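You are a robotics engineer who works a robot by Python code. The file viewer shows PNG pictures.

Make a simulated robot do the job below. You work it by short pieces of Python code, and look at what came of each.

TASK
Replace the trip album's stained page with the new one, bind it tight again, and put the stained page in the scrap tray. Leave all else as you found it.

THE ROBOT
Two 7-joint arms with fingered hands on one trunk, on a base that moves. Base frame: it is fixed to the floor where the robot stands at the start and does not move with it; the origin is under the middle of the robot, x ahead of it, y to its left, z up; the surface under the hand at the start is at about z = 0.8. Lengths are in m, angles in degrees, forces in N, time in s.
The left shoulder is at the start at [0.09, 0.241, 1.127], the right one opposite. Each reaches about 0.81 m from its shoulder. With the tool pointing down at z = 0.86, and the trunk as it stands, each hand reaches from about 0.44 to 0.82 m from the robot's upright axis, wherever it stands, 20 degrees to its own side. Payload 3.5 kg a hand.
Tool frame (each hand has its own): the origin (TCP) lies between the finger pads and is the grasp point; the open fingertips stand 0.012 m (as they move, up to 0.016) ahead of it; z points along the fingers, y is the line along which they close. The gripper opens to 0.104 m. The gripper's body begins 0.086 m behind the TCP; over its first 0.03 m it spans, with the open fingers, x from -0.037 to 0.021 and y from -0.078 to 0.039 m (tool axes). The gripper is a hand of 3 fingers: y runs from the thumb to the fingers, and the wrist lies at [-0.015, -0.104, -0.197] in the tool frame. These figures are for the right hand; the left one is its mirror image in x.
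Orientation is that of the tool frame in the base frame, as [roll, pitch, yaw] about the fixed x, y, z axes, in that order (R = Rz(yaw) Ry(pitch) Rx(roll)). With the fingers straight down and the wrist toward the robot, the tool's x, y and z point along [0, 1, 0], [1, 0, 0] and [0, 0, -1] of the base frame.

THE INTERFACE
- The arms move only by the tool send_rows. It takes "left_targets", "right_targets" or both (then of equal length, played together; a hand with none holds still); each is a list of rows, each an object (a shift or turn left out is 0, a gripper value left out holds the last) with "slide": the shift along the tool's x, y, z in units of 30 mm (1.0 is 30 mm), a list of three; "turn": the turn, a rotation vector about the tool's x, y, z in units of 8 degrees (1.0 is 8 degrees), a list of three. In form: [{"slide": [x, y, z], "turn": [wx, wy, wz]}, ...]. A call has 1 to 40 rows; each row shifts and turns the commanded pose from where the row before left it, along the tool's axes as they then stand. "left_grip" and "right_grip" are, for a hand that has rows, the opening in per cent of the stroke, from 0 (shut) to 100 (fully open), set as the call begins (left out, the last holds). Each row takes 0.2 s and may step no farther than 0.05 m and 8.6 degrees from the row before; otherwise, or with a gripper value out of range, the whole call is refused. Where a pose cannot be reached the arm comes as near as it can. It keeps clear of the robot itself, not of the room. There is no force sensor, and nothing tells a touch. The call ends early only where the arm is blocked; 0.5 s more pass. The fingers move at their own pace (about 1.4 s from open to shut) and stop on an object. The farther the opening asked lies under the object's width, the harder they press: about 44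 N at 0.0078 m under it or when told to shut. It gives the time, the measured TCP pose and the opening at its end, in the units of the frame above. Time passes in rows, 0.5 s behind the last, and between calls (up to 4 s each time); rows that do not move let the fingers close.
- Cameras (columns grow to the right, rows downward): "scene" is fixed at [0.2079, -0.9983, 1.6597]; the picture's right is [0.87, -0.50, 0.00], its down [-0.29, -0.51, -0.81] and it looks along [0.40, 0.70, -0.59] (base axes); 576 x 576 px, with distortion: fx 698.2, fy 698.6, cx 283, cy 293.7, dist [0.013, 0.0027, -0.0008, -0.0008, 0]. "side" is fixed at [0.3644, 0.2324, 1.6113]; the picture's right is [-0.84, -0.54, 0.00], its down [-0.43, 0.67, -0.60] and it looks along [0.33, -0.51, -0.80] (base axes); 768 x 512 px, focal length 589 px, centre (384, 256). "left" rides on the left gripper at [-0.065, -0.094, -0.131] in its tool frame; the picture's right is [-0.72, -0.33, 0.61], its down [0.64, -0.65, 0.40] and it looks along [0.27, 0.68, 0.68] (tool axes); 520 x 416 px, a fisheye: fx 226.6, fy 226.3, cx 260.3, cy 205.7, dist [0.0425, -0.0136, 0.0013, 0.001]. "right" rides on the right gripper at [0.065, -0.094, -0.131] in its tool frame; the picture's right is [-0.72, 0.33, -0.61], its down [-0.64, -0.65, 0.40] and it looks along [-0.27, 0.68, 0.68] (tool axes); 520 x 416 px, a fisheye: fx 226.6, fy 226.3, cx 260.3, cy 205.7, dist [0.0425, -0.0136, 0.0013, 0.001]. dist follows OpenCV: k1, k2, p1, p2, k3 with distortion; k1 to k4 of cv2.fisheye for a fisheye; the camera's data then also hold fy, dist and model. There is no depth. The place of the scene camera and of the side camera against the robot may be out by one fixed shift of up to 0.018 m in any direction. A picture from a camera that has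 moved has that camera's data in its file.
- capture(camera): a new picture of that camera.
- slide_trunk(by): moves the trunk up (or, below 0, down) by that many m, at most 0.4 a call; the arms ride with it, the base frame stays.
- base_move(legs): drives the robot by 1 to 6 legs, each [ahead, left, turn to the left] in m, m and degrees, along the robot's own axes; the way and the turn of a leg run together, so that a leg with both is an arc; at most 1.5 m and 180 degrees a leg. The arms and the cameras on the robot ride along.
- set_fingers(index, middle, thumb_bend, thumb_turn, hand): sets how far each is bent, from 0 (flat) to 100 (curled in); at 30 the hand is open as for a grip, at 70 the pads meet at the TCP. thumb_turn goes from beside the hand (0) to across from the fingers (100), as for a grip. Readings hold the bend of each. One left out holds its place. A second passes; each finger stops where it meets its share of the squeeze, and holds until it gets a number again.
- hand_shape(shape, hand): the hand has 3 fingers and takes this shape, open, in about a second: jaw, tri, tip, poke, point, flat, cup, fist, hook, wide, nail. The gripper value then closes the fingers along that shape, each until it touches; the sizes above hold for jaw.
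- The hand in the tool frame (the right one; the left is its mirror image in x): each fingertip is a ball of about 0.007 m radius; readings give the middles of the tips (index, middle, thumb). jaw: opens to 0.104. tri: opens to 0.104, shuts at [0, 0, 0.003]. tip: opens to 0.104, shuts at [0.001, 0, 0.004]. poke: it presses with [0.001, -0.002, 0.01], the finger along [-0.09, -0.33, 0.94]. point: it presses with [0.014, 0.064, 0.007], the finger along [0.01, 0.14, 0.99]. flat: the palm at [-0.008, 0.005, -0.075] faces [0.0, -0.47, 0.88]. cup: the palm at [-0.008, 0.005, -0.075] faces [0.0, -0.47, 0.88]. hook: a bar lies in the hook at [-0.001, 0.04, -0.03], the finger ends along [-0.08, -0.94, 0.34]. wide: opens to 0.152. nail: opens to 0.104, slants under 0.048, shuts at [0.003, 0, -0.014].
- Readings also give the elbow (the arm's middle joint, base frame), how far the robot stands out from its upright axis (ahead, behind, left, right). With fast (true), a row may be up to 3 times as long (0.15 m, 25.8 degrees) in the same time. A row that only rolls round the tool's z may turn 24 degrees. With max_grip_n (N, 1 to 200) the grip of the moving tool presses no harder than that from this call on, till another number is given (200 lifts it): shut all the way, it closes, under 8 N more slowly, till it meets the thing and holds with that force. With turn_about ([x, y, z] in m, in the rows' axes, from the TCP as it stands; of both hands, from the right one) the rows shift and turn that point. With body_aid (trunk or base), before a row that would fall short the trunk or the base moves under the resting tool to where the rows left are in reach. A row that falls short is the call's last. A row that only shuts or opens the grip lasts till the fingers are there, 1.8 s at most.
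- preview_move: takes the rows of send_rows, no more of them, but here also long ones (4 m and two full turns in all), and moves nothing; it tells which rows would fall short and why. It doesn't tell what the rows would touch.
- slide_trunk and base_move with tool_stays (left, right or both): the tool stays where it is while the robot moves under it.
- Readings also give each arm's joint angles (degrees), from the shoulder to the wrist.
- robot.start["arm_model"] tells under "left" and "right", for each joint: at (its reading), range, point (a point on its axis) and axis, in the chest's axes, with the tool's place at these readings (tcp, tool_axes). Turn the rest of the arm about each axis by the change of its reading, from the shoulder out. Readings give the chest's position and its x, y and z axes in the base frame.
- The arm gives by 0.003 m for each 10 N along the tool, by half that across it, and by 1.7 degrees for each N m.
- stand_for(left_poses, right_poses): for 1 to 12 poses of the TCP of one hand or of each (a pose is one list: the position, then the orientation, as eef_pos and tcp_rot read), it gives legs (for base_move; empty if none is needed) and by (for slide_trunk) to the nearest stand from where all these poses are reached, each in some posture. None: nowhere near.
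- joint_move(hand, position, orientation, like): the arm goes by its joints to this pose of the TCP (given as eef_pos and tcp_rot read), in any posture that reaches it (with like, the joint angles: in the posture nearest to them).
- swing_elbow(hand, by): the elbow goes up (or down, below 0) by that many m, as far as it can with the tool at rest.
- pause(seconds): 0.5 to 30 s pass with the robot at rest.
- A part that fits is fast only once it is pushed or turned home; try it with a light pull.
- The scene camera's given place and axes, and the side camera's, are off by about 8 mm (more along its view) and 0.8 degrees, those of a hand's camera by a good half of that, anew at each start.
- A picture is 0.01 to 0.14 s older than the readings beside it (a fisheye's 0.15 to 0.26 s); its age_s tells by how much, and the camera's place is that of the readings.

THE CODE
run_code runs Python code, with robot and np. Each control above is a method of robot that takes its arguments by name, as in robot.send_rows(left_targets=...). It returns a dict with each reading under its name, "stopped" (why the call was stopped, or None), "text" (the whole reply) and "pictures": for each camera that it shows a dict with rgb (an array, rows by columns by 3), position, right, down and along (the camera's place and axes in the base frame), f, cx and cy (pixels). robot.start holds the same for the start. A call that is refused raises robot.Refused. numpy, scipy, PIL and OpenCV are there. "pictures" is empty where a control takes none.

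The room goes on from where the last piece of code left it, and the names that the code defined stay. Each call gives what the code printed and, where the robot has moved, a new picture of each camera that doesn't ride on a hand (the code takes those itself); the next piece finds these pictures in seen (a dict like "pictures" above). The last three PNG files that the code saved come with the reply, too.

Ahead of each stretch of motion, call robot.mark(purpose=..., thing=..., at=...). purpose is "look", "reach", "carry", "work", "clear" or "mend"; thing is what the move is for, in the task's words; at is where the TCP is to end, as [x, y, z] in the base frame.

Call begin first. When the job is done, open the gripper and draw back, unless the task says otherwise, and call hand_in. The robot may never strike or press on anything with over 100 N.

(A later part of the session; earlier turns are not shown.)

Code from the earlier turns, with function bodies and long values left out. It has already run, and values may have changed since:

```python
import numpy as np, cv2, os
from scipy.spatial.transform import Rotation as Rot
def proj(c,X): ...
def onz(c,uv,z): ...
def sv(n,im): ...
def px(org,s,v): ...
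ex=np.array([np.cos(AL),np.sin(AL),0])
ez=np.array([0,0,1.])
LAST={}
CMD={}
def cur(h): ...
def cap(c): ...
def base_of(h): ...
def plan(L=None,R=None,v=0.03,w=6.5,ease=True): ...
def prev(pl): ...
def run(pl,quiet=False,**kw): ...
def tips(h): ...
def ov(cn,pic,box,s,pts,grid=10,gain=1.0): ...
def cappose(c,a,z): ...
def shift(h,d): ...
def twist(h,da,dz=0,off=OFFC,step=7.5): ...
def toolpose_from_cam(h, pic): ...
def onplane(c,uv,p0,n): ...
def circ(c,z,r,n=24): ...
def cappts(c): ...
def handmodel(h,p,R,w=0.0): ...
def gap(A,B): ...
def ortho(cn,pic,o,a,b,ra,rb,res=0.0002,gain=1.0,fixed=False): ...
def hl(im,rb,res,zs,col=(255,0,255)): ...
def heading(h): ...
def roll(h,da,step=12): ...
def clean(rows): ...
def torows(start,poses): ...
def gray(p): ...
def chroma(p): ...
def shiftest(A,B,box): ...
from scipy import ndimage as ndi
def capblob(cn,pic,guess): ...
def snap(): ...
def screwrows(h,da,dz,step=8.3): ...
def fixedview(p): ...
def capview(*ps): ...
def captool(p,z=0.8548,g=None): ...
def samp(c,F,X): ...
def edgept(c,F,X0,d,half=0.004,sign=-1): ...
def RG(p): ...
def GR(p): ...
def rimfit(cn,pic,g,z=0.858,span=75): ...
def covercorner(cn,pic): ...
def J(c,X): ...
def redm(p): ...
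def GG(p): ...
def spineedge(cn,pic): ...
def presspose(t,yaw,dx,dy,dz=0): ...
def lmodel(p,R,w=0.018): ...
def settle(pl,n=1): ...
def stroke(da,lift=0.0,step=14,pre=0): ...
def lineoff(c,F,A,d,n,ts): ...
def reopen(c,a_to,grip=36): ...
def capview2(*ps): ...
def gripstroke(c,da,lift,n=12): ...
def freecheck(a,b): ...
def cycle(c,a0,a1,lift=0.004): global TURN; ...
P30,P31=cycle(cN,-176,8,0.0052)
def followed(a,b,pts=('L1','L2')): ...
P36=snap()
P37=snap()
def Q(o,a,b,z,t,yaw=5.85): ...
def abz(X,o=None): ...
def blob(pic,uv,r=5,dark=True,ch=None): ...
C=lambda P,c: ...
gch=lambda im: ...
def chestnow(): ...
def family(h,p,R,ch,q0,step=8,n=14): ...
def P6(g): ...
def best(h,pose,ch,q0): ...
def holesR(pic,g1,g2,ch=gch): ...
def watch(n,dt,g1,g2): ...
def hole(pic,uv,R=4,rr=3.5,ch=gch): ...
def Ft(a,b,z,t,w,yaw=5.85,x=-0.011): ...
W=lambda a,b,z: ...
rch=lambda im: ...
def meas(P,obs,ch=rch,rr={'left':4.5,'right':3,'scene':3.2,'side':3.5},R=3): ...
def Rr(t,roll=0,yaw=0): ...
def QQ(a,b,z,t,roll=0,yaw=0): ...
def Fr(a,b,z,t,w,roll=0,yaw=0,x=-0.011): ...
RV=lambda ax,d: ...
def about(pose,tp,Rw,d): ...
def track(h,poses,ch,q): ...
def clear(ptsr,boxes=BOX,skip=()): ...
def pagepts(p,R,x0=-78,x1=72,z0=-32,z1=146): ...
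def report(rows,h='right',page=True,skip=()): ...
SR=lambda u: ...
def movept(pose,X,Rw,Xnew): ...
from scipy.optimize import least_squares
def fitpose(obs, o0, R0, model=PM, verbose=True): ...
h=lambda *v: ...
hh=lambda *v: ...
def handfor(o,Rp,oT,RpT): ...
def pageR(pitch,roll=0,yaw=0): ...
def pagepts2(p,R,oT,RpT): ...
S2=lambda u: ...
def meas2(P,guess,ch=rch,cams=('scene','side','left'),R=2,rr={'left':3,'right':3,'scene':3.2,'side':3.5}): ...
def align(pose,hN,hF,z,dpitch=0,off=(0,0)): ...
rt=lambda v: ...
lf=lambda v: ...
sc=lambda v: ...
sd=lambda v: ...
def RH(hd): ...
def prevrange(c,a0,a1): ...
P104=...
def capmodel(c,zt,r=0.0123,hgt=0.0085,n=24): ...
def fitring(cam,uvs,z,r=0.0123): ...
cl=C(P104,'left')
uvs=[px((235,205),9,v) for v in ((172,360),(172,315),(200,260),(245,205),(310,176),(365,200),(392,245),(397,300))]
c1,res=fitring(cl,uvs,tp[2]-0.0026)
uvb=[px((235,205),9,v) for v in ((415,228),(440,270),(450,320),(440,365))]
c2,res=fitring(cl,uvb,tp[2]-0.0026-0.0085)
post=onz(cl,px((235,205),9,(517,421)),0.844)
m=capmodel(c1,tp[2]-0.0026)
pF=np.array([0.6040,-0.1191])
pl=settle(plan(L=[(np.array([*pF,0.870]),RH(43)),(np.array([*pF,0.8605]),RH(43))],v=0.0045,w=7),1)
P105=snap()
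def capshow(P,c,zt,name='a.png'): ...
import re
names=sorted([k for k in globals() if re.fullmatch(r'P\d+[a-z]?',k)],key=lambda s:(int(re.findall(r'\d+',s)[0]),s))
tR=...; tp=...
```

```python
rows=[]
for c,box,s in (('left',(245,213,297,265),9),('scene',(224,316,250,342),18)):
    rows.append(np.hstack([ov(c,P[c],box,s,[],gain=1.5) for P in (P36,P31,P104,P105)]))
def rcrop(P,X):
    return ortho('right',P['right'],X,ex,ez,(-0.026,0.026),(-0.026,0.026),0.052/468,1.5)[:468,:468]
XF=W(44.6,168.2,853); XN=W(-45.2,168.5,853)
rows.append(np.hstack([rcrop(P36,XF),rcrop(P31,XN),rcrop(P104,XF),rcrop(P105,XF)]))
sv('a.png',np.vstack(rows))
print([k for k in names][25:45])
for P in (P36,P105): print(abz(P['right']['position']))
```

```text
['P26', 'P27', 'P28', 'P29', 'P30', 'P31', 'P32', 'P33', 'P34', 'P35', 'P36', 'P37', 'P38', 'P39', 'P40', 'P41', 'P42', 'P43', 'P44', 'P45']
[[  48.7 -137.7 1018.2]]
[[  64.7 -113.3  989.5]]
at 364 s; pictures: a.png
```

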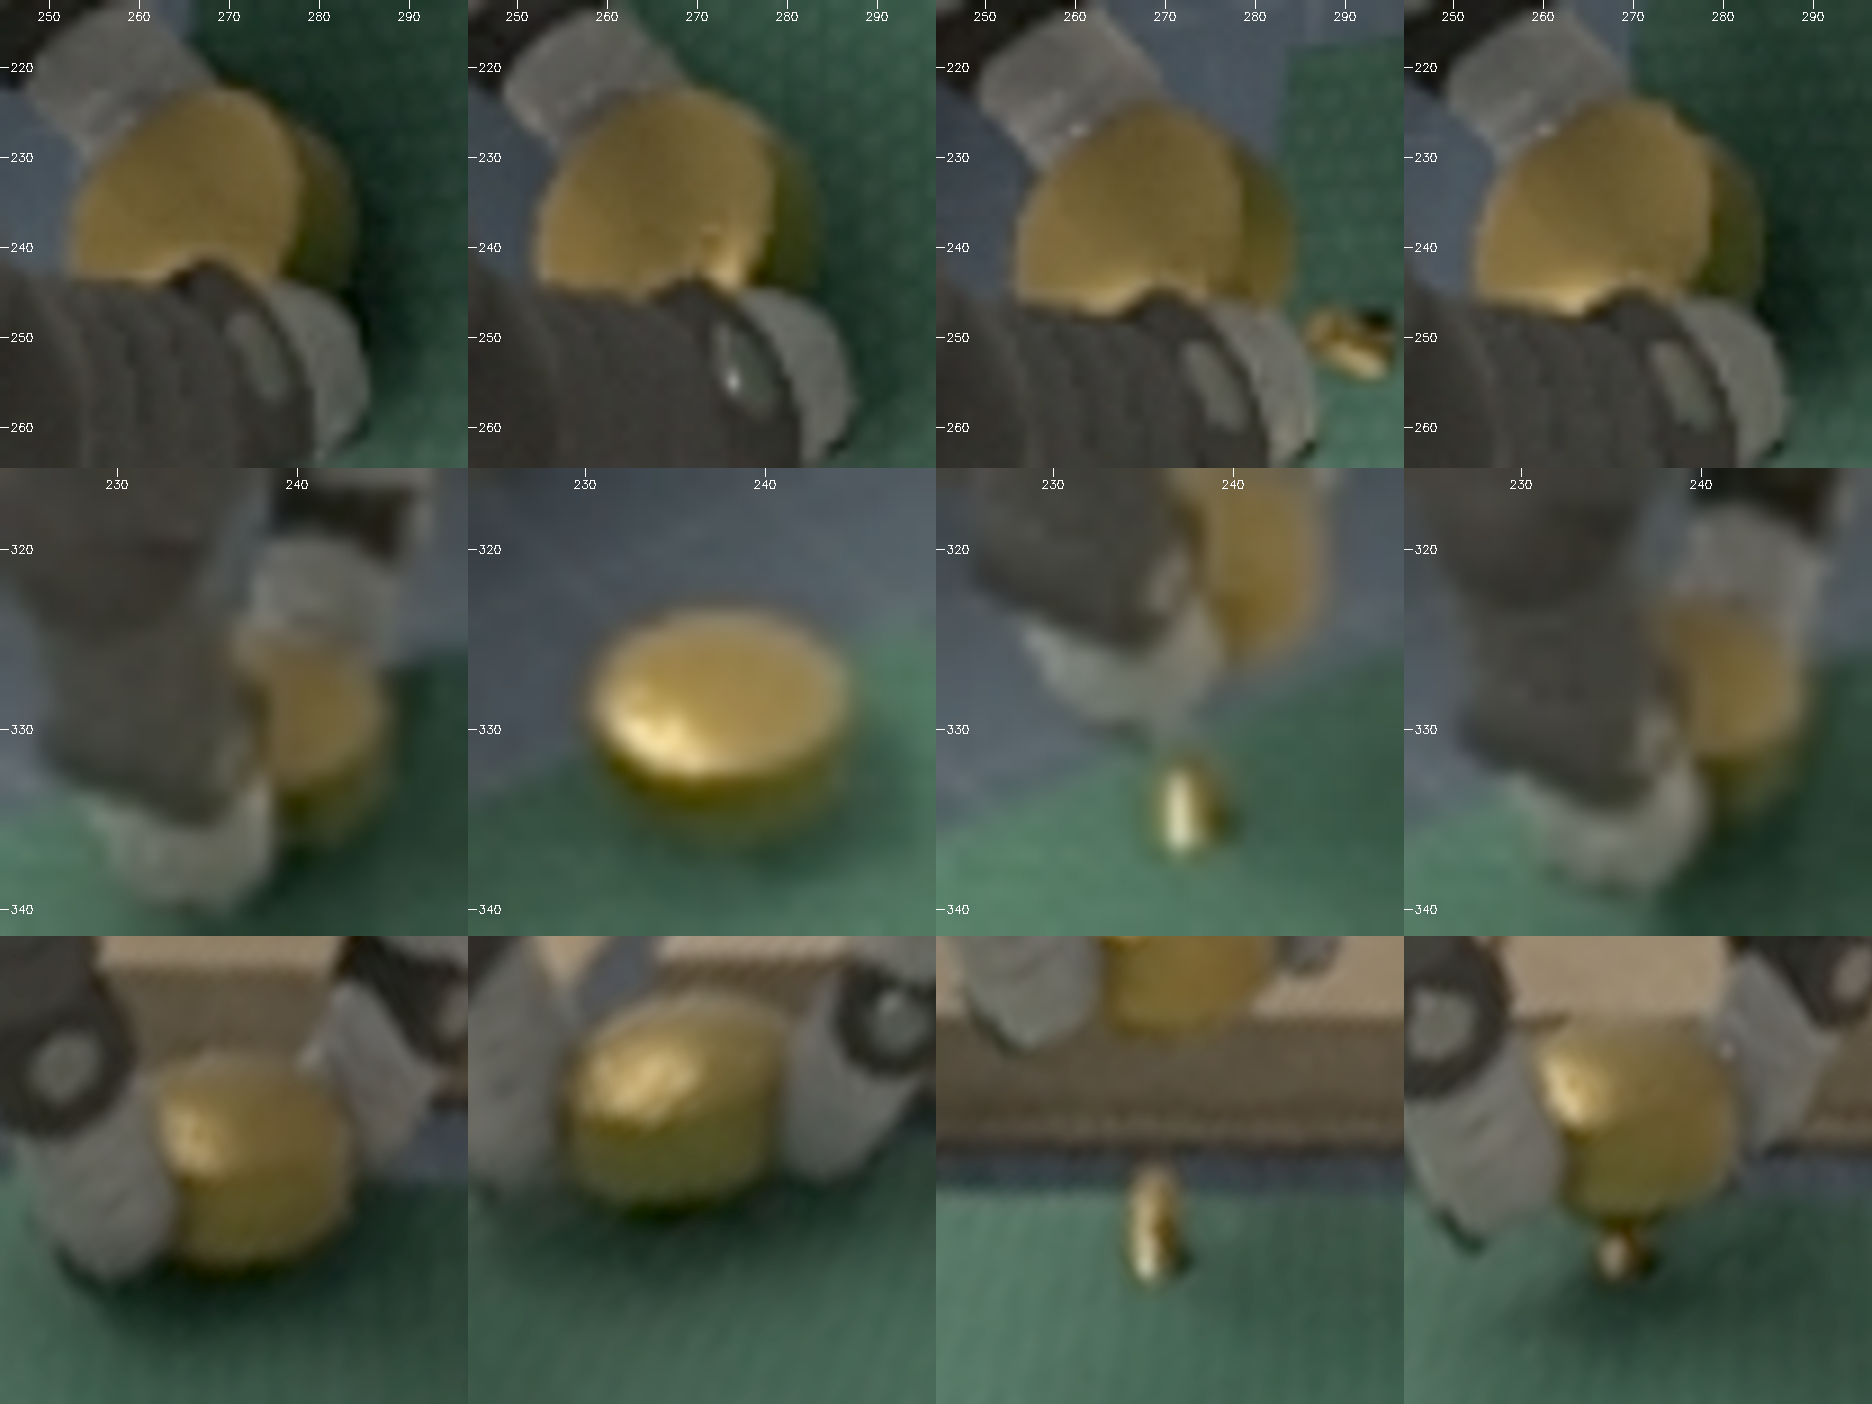

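```python
pF=np.array([0.6036,-0.1166])
pl=settle({'left':[(np.array([0.6038,-0.1178,0.862]),RH(43)),(np.array([*pF,0.862]),RH(43)),(np.array([*pF,0.860]),RH(43))]},1)
run(pl)
P106=snap(); print(LAST['left_fingertips'])
def cmp(Ps,X=XF,sbox=(224,316,250,342)):
    rows=[]
    for c,box,s in (('left',(245,213,297,265),9),('scene',sbox,18)):
        rows.append(np.hstack([ov(c,P[c],box,s,[],gain=1.5) for P in Ps]))
    rows.append(np.hstack([rcrop(P,X) for P in Ps])); sv('a.png',np.vstack(rows))
cmp((P36,P105,P106))
```

```text
left pos [ 0.6048 -0.1169  0.8593] err mm [ 1.2 -0.3 -0.7] deg [ 0.2  0.3 -0.4] w 0.0197 bend [64.0, 100.0, 61.0, 100.0] q [  97  -15  -98   84   60 -109  133]
left cam-cmd mm [0.8 0.1 0.4] [ 0.13  0.18 -0.49] | right cam-cmd mm [ 0.6 -1.3 -3. ] [-0.09  0.09  0.33] | 
[[-0.0008, 0.0157, 0.0038], [0.008, -0.0017, -0.0587], [-0.0023, -0.0186, 0.0011]]
at 365 s; pictures: scene, side, a.png
```

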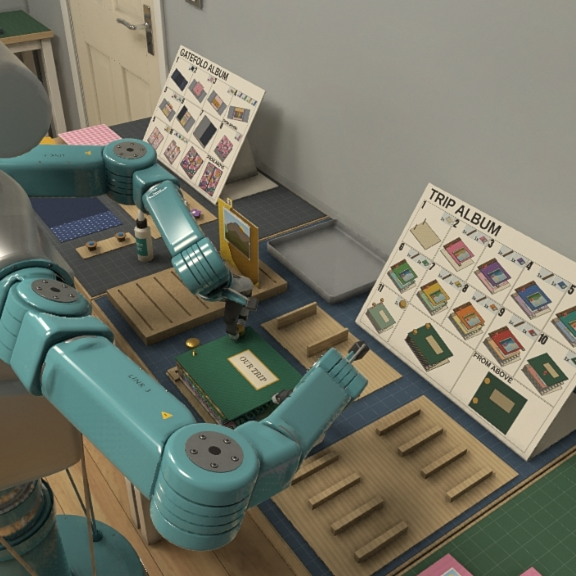

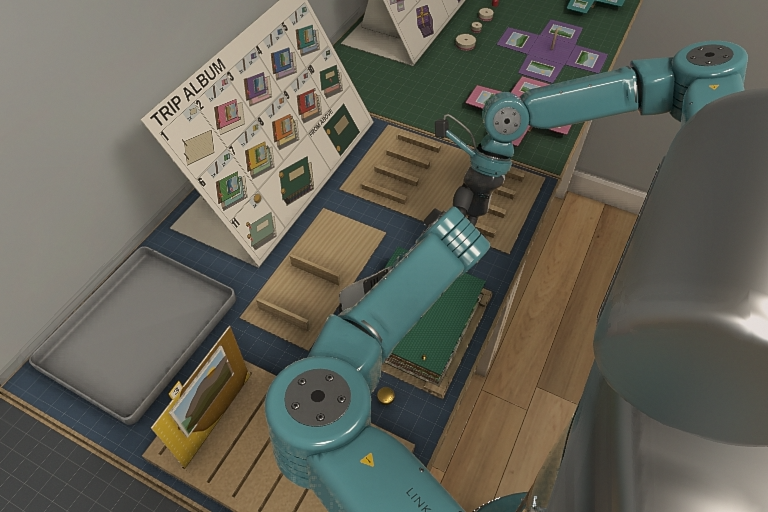

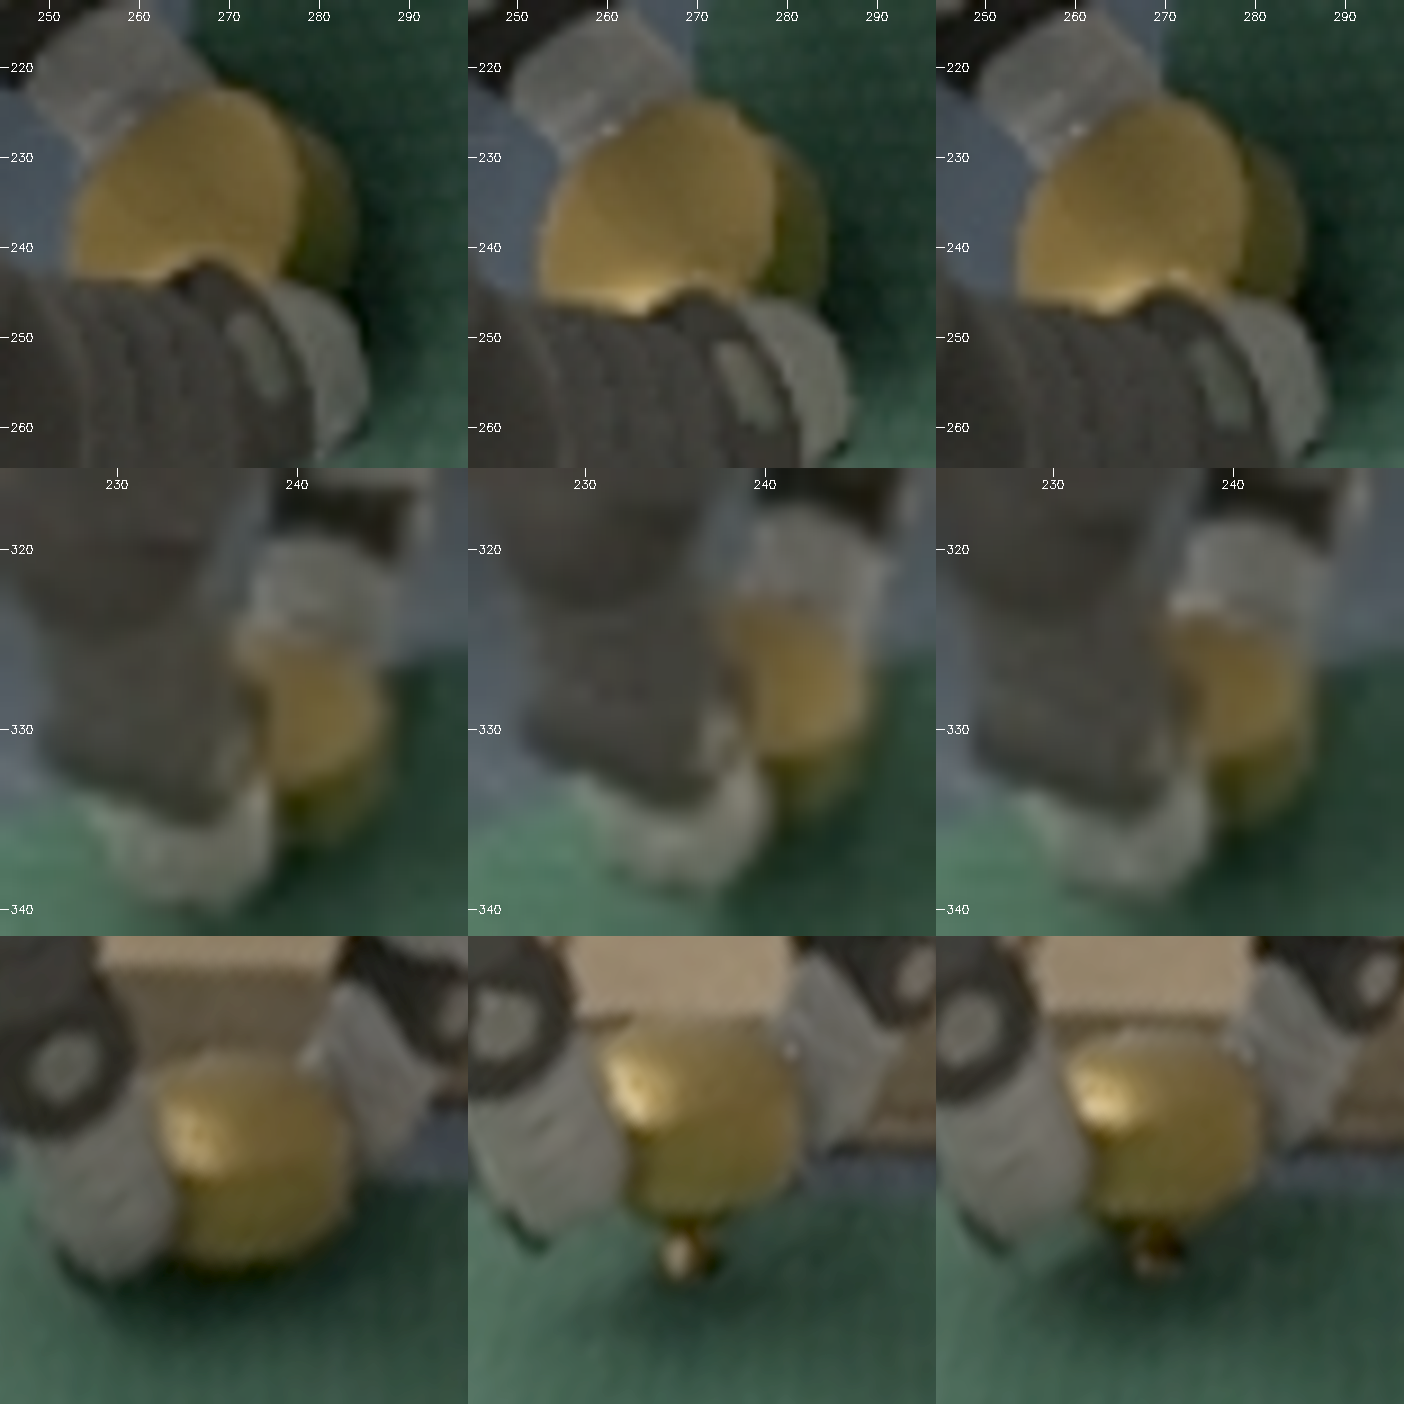

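```python
cen=np.array([0.6039,-0.1193]); off=np.array([-0.0022,-0.0016,0])
def arc(cen,off,h0,h1,z0,z1,step=8.2):
    n=int(np.ceil(abs(h1-h0)/step)); out=[]
    for i in range(1,n+1):
        R=RH(h0+(h1-h0)*i/n); z=z0+(z1-z0)*min(1,i/max(1,n/4))
        out.append((np.r_[cen,z]-R@off,R))
    return {'left':out}
pl=settle(arc(cen,off,43,-160,0.860,0.8585),1); r=prev(pl)
if 'every row' in r['text']:
    robot.mark(purpose="work",thing="the far screw cap, screwed on",at=[*cen,0.858])
    run(pl)
    P107=snap(); print(LAST['left_fingertips'])
    cmp((P37,P106,P107))
```

```text
26 rows: every row is in reach
left fingertips at the last pose, as now bent (base frame): [[0.589, -0.126, 0.855], [0.609, -0.128, 0.918], [0.62, -0.113, 0.857]]
left pos [ 0.6052 -0.1198  0.8602] err mm [2.1 2.1 1.7] deg [-0.3 -0.  -0.2] w 0.019 bend [64.0, 100.0, 62.0, 100.0] q [  93  -18  -88   36  116 -100 -110]
left cam-cmd mm [2.3 1.6 2.2] [-0.23  0.03 -0.14] | right cam-cmd mm [ 0.6 -1.3 -3. ] [-0.11  0.08  0.33] | 
[[-0.0018, 0.0136, 0.0038], [0.0082, -0.0028, -0.0585], [-0.0029, -0.0177, 0.003]]
at 370 s; pictures: scene, side, a.png
```

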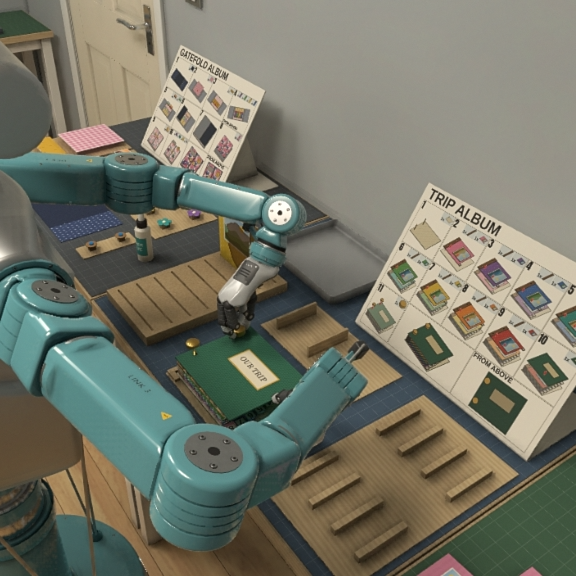

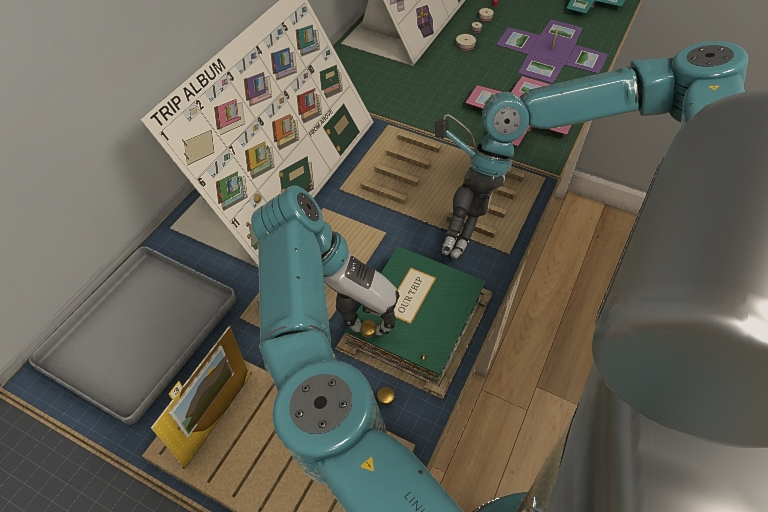

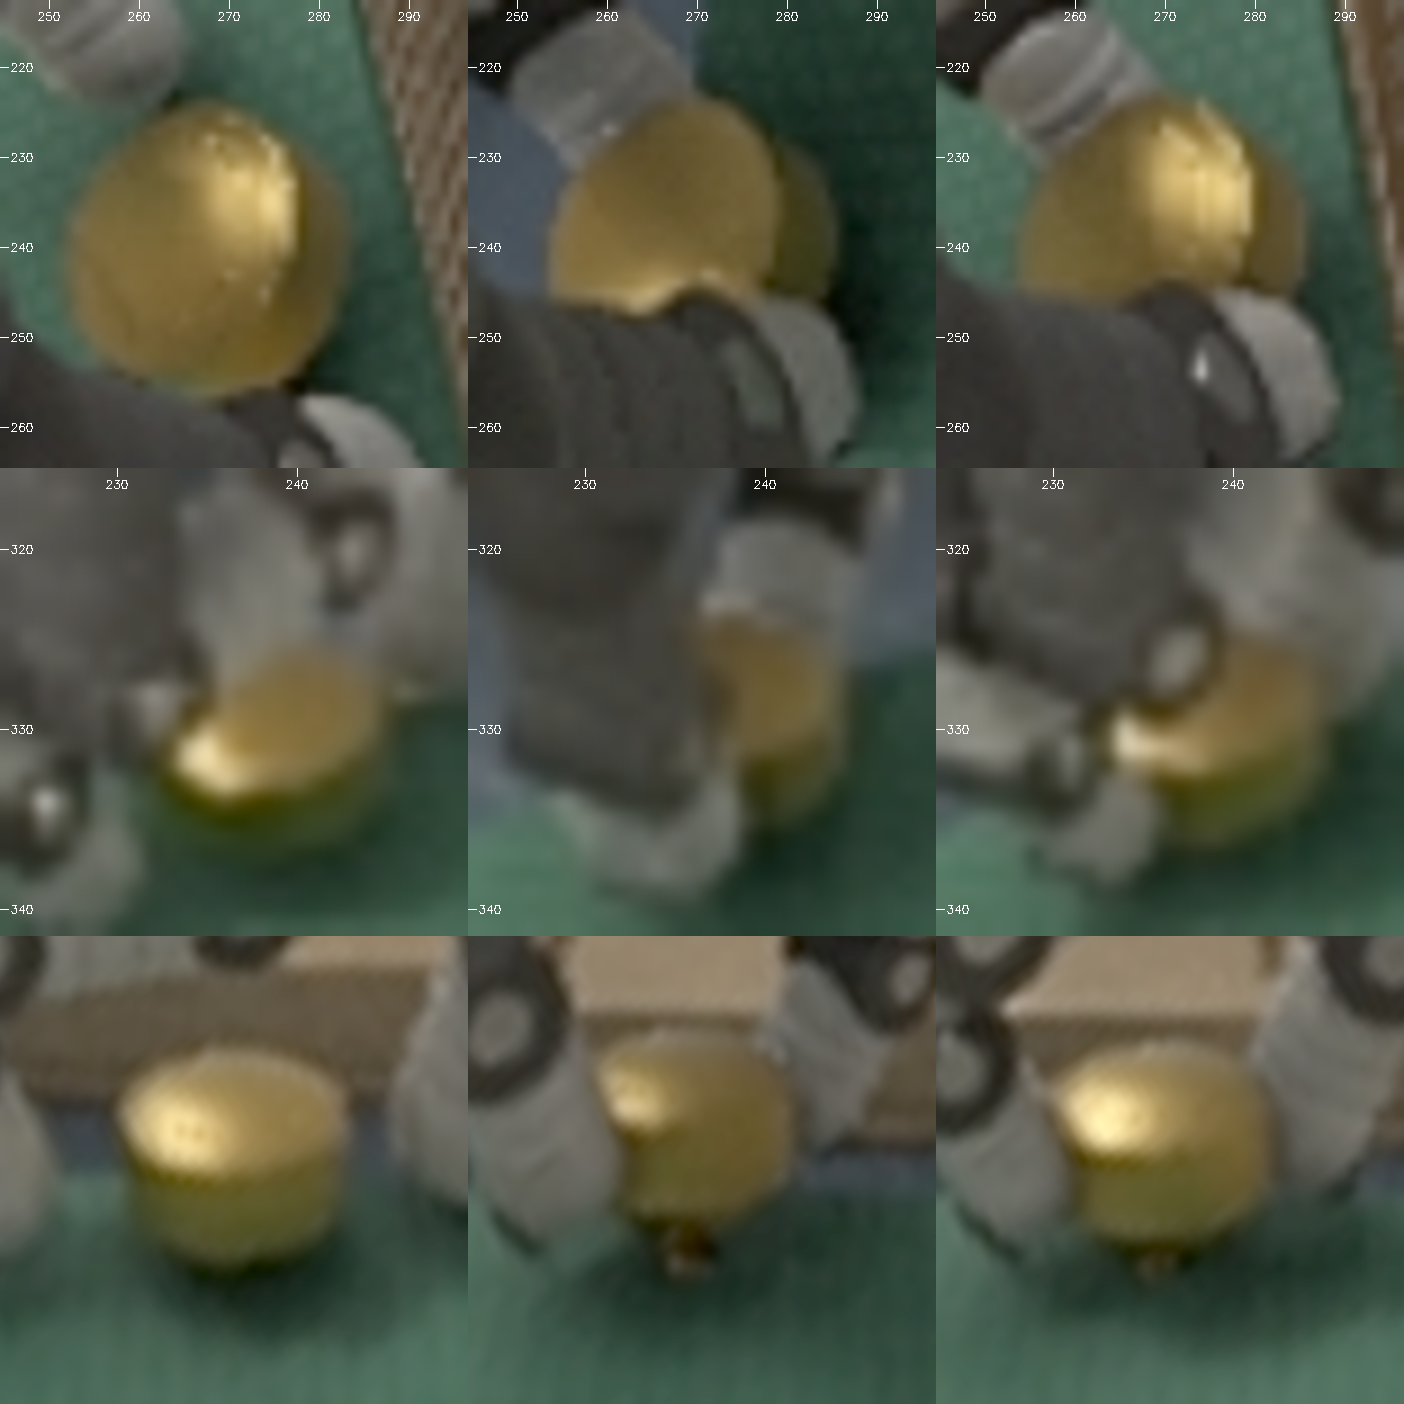

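```python
def cycle(c,z,h0,h1,force=12,snapopen=False):
    cc=[c[0],c[1],z]
    pl=reopen(cc,h0) if abs(heading('left')-h0)<181 and False else None
    # open, roll back (counter-clockwise) to h0
    p,R=base_of('left'); a0=heading('left'); da=(h0-a0)%360
    CM=(np.array(cc),R); old=CMD['left']; CMD['left']=CM; rr=roll('left',da,20)['left']; CMD['left']=old
    pl={'left':[CM,CM]+rr}
    r=robot.preview_move(left_targets=torows(base_of('left'),pl['left']))
    assert 'every row' in r['text'],r['text']
    run(pl,left_grip=36,quiet=True)
    e=(cur('left')[0]-CMD['left'][0])*1000; ea=np.degrees(Rot.from_matrix(cur('left')[1]@CMD['left'][1].T).magnitude()); assert np.abs(e).max()<4 and ea<3,(e,ea)
    Po=snap() if snapopen else None
    pl=gripstroke(cc,h1-h0,0)
    run(pl,left_grip=0,max_grip_n=force); print(LAST['left_fingertips'])
    return Po
HF=[P107]; turnF=203
for i in range(2):
    Po=cycle(cen,0.859,43,-160,snapopen=(i==0)); turnF+=203
    if Po is not None: P108=Po
    HF.append(snap())
cmp((P108,)+tuple(HF))
```

```text
left cam-cmd mm [1.3 1.8 0.9] [ 0.18 -0.11 -0.17] | right cam-cmd mm [ 0.8 -1.1 -3.1] [-0.1   0.1   0.34] | 
left pos [ 0.6046 -0.1189  0.8592] err mm [0.7 0.4 0.2] deg [-0.7  0.6  0.1] w 0.0203 bend [63.0, 100.0, 62.0, 100.0] q [  92  -17  -86   36  115 -100 -110]
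[[0.0008, 0.017, 0.0044], [0.0093, -0.0023, -0.0579], [-0.0007, -0.0173, 0.0024]]
left cam-cmd mm [ 2.1  2.  -1.1] [-0.61  0.54  0.09] | right cam-cmd mm [ 0.8 -1.1 -3. ] [-0.12  0.09  0.33] | 
left pos [ 0.6043 -0.1186  0.8593] err mm [0.4 0.7 0.3] deg [-0.7  0.1 -0.3] w 0.0175 bend [62.0, 100.0, 62.0, 100.0] q [  92  -17  -87   37  115 -100 -110]
[[-0.0007, 0.0159, 0.0036], [0.0082, -0.0029, -0.0583], [-0.0017, -0.0179, 0.0029]]
left cam-cmd mm [ 1.1  1.4 -0. ] [-0.56 -0.04 -0.33] | right cam-cmd mm [ 0.6 -0.8 -3. ] [-0.13  0.08  0.34] |
at 387 s; pictures: scene, side, a.png
```

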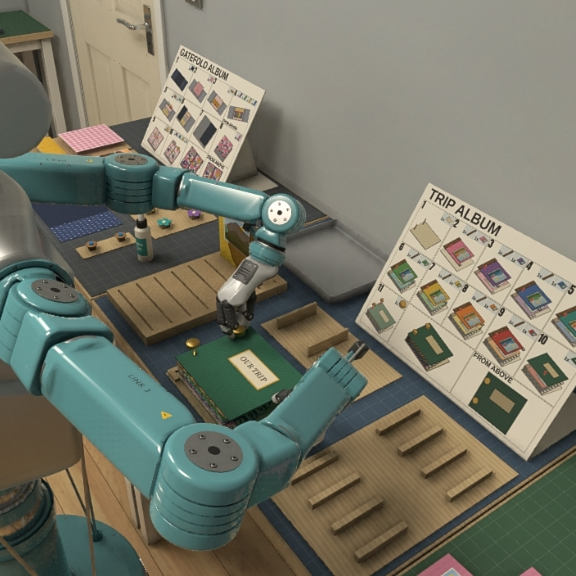

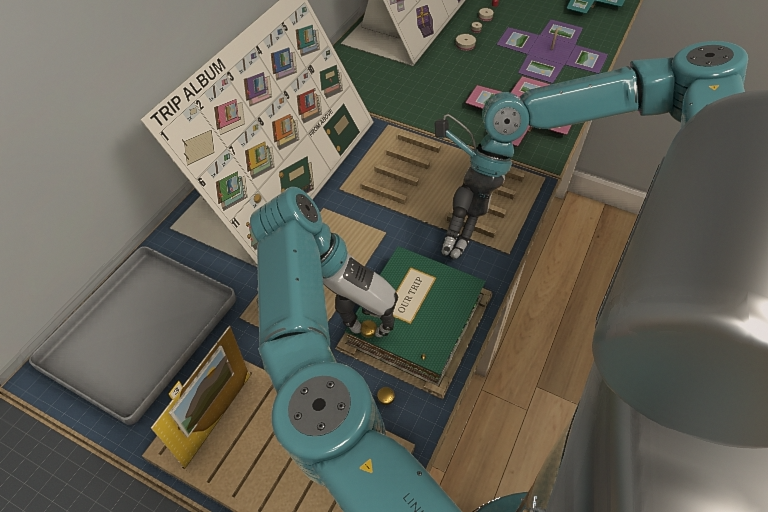

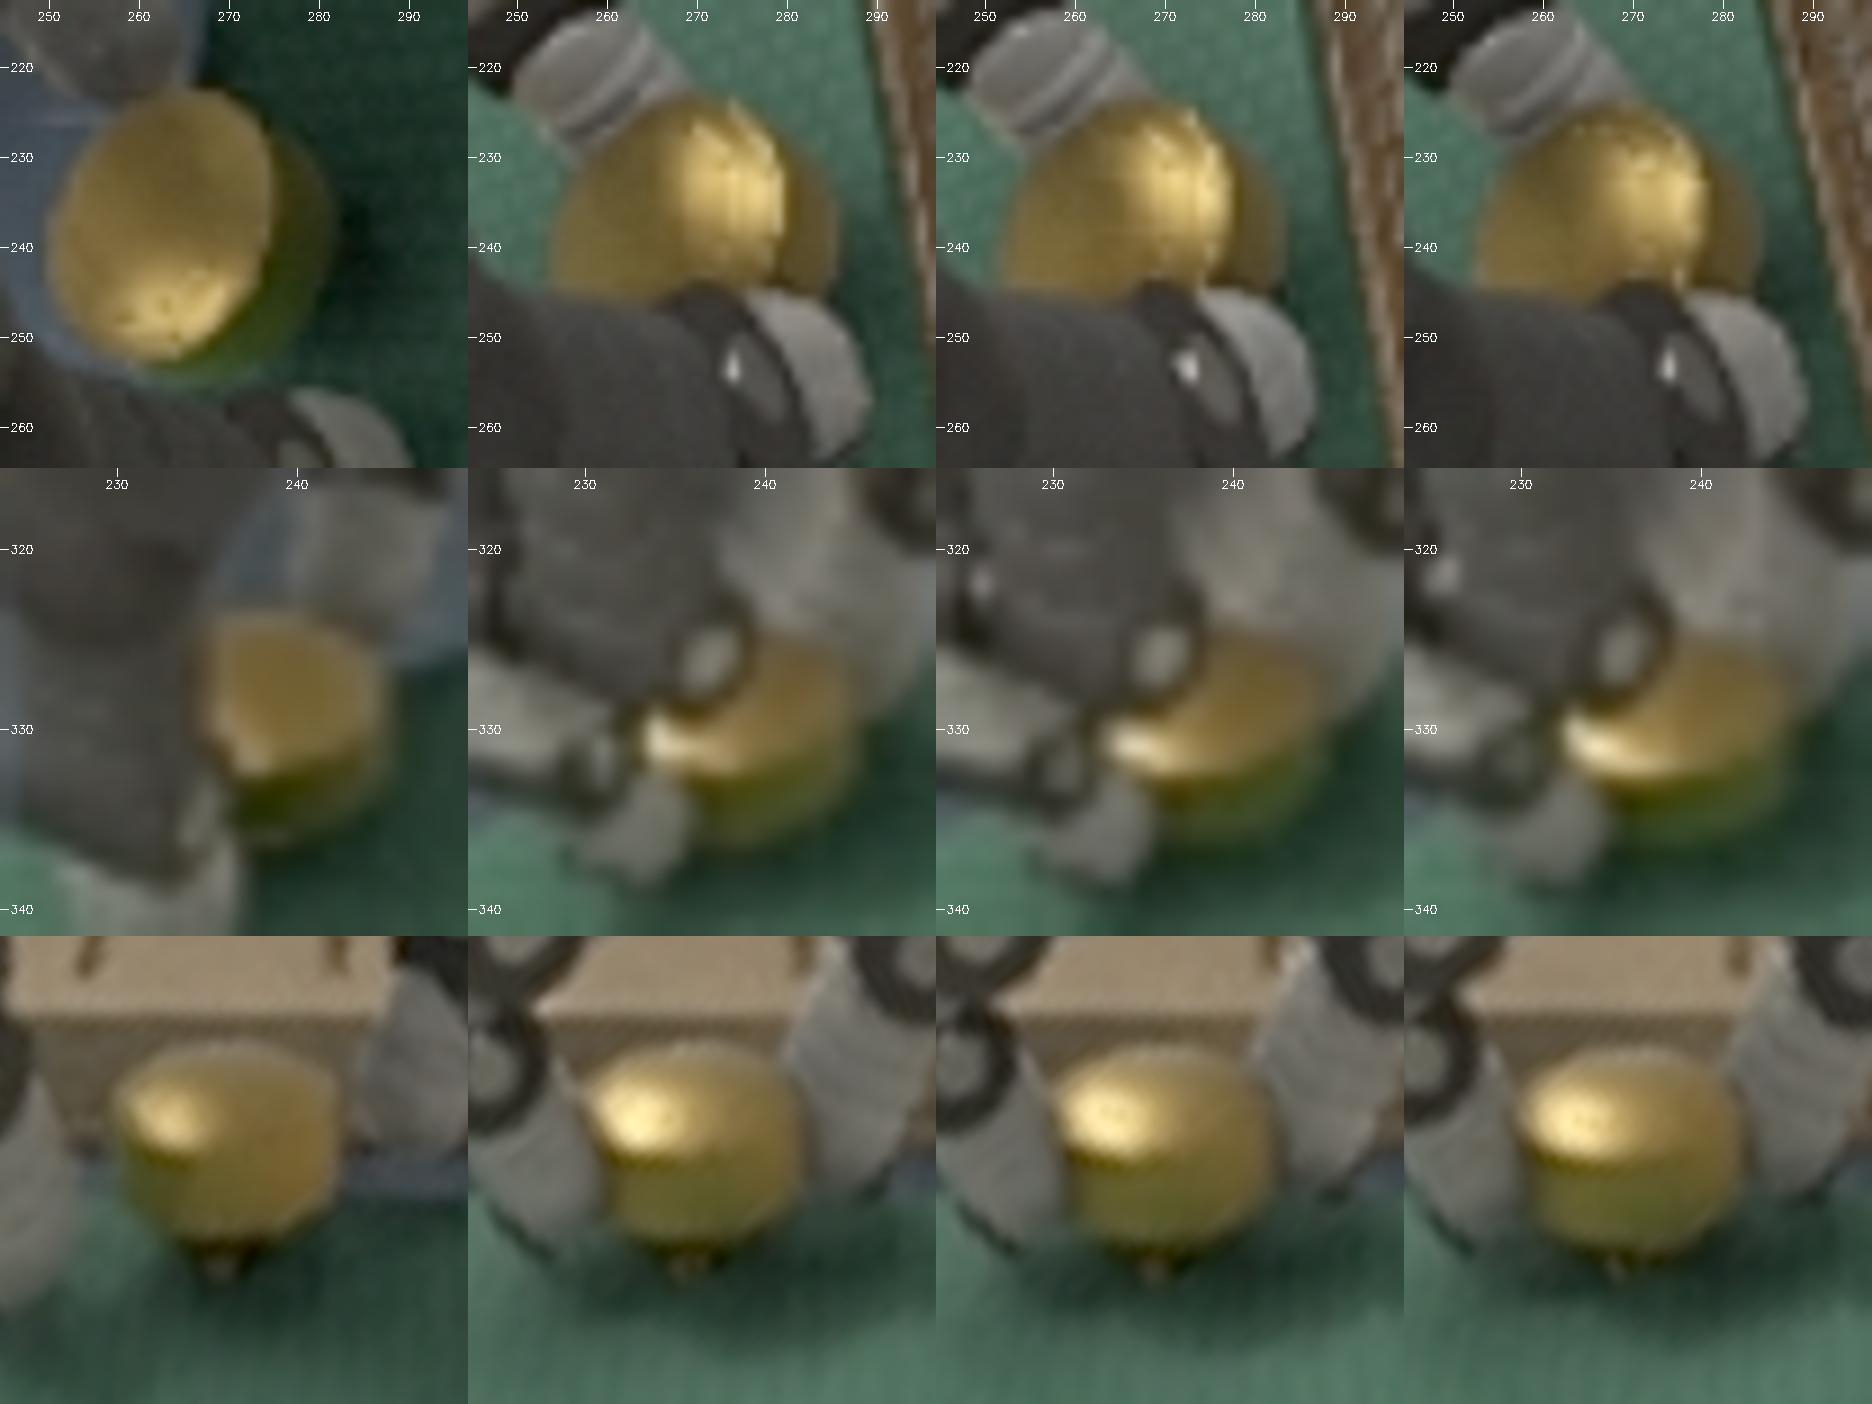

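```python
def capz(P,X):
    # vertical edge positions of the cap in the right camera, relative to the label (fixed on the cover), mm
    im=ortho('right',P['right'],X,ex,ez,(-0.026,0.026),(-0.026,0.026),0.0001,1.0).astype(float)
    col=im[:,205:290].mean(1); zz=26-np.arange(len(col))*0.1
    rg=ndi.gaussian_filter1d(col[:,0]-0.6*col[:,1],4)
    d=np.gradient(rg); s=slice(310,400); k=np.argmin(d[s])+310
    w_=np.clip(-d[k-25:k+26]-0.5*(-d[k]),0,None); lo=(w_*zz[k-25:k+26]).sum()/w_.sum()
    rb=ndi.gaussian_filter1d(col[:,0],4); d=np.gradient(rb); k=np.argmin(d[190:290])+190
    w_=np.clip(-d[k-25:k+26]-0.5*(-d[k]),0,None); mid_=(w_*zz[k-25:k+26]).sum()/w_.sum()
    return round(lo,2),round(mid_,2)
print([capz(P,XF) for P in HF], capz(P37,XF))
for i in range(4):
    cycle(cen,0.8585,43,-160); turnF+=203
    HF.append(snap()); print(turnF,capz(HF[-1],XF))
cmp(tuple(HF[-4:]))
```

```text
[(np.float64(-7.55), np.float64(2.43)), (np.float64(-7.76), np.float64(2.25)), (np.float64(-8.47), np.float64(1.76))] (np.float64(-9.89), np.float64(0.16))
left pos [ 0.6041 -0.1181  0.8585] err mm [0.2 1.2 0. ] deg [0.1 0.5 0. ] w 0.0188 bend [63.0, 100.0, 62.0, 100.0] q [  93  -18  -88   35  116 -100 -111]
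[[-0.001, 0.015, 0.0038], [0.0083, -0.0037, -0.0595], [-0.001, -0.0168, 0.0027]]
left cam-cmd mm [-0.3  0.4  0.6] [ 0.09  0.37 -0.02] | right cam-cmd mm [ 0.7 -1.2 -3.1] [-0.1   0.09  0.33] | 
812 (np.float64(-8.57), np.float64(1.53))
left pos [ 0.6043 -0.1181  0.8584] err mm [ 0.4  1.2 -0.1] deg [-0.6  0.3 -0.2] w 0.0173 bend [63.0, 100.0, 61.0, 100.0] q [  93  -17  -88   36  116 -100 -111]
[[-0.0011, 0.0142, 0.0051], [0.009, -0.0015, -0.0574], [-0.0029, -0.017, 0.0017]]
left cam-cmd mm [1.2 0.4 1.1] [-0.59  0.22 -0.3 ] | right cam-cmd mm [ 0.6 -1.  -2.9] [-0.12  0.08  0.34] | 
1015 (np.float64(-8.44), np.float64(1.25))
left pos [ 0.6052 -0.1167  0.8585] err mm [1.3 2.6 0. ] deg [ 0.2  0.3 -0.4] w 0.0205 bend [62.0, 100.0, 63.0, 100.0] q [  93  -18  -88   36  115 -101 -111]
[[-0.0007, 0.0167, 0.0033], [0.0087, -0.0034, -0.0581], [-0.0021, -0.0153, 0.0022]]
left cam-cmd mm [ 1.7  3.1 -1. ] [ 0.26  0.18 -0.46] | right cam-cmd mm [ 0.6 -1.1 -3. ] [-0.13  0.08  0.33] | 
1218 (np.float64(-9.61), np.float64(0.17))
left pos [ 0.604  -0.1199  0.8586] err mm [ 0.1 -0.6  0.1] deg [-0.4  0.1 -0.4] w 0.0181 bend [63.0, 100.0, 63.0, 100.0] q [  93  -17  -88   36  116 -100 -111]
[[-0.0011, 0.0152, 0.0042], [0.0081, -0.0036, -0.0583], [-0.0017, -0.0169, 0.0028]]
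left cam-cmd mm [ 2.3 -0.6  0.9] [-0.23  0.12 -0.32] | right cam-cmd mm [ 0.8 -0.9 -3.1] [-0.11  0.1   0.34] | 
1421 (np.float64(-9.45), np.float64(0.22))
at 422 s; pictures: scene, side, a.png
```

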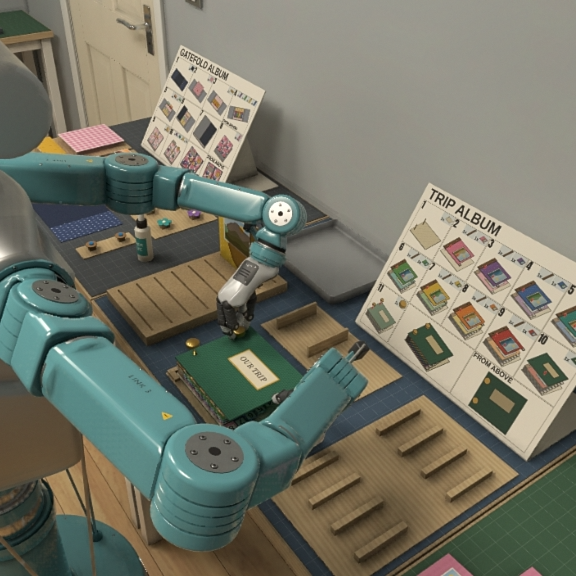

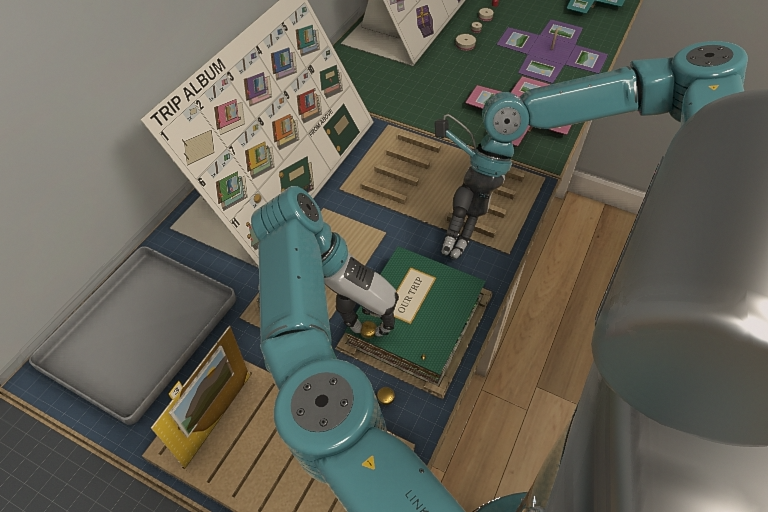

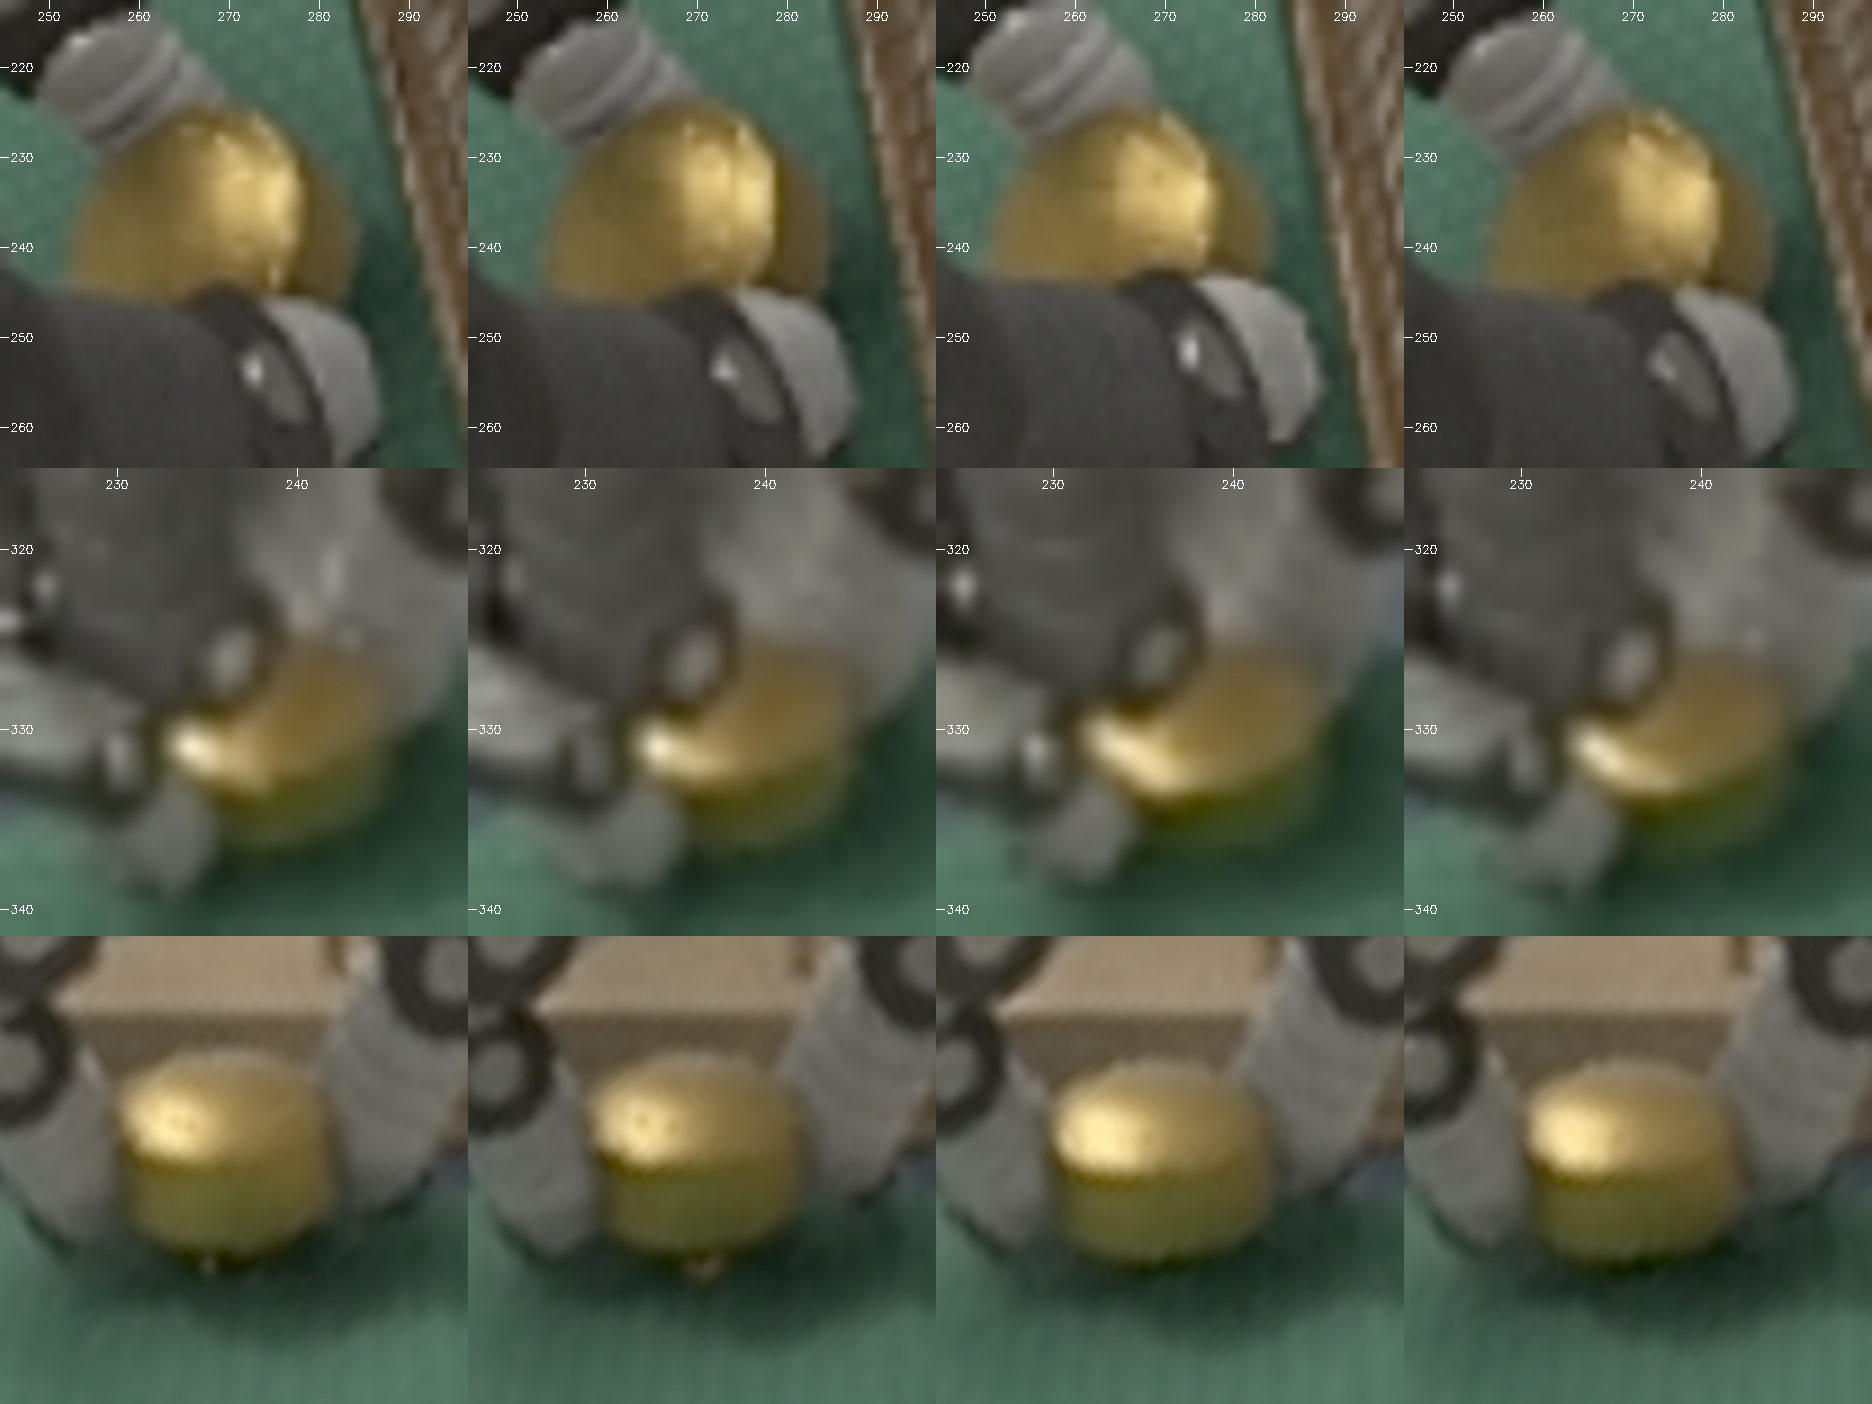

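```python
def albumpose(P,P0,cam='side'):
    # shift (px) of two label corners and the near post against P0
    out=[]
    for X in (W(41,31,844),W(-4,31,844),W(-4,127,844),W(-45.8,168,848)):
        for c in (cam,):
            u=np.round(proj(C(P0,c),X)[0]).astype(int)
            A=P0[c]['rgb'][...,0].astype(np.float32); B=P[c]['rgb'][...,0].astype(np.float32)
            out.append(np.round(shiftest(A,B,(u[0]-6,u[1]-6,u[0]+6,u[1]+6)),2).tolist())
    return out
for P in HF: print(albumpose(P,HF[0],'right'))
cycle(cen,0.858,43,-160,force=22); turnF+=203
HF.append(snap()); print(turnF,capz(HF[-1],XF)); print(albumpose(HF[-1],HF[0],'right'))
cmp(tuple(HF[-3:]))
```

```text
[[0.0, 0.0], [-0.0, -0.0], [-0.0, 0.0], [-0.0, -0.0]]
[[0.08, 0.18], [0.09, 0.1], [0.13, 0.12], [0.12, 0.04]]
[[-0.11, -0.14], [-0.14, -0.23], [-0.11, -0.07], [-0.0, -0.1]]
[[-0.31, 0.62], [-0.16, 0.44], [-0.06, 0.37], [-0.09, 0.23]]
[[-0.62, 0.37], [-0.58, 0.22], [-0.36, 0.17], [-0.26, 0.09]]
[[0.14, -0.04], [0.14, -0.06], [0.23, 0.11], [0.31, -0.14]]
[[-0.33, 0.53], [-0.26, 0.43], [-0.01, 0.4], [-0.02, 0.27]]
left pos [ 0.6024 -0.1176  0.8609] err mm [-1.5  1.7  2.9] deg [-0.6  0.7 -0.2] w 0.0042 bend [71.0, 94.0, 76.0, 97.0] q [  92  -17  -87   36  116 -100 -110]
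[[-0.0021, 0.0041, 0.0016], [0.009, -0.0038, -0.049], [-0.0111, 0.004, -0.0006]]
left cam-cmd mm [-0.3 -0.5  3.4] [-0.47  0.52 -0.09] | right cam-cmd mm [ 0.1 -1.2 -1.2] [-0.03 -0.08  0.34] | 
1624 (np.float64(-3.48), np.float64(8.25))
[[1.05, 0.87], [-0.43, 1.27], [-9.0, 4.21], [1.61, 1.6]]
at 431 s; pictures: scene, side, a.png
```

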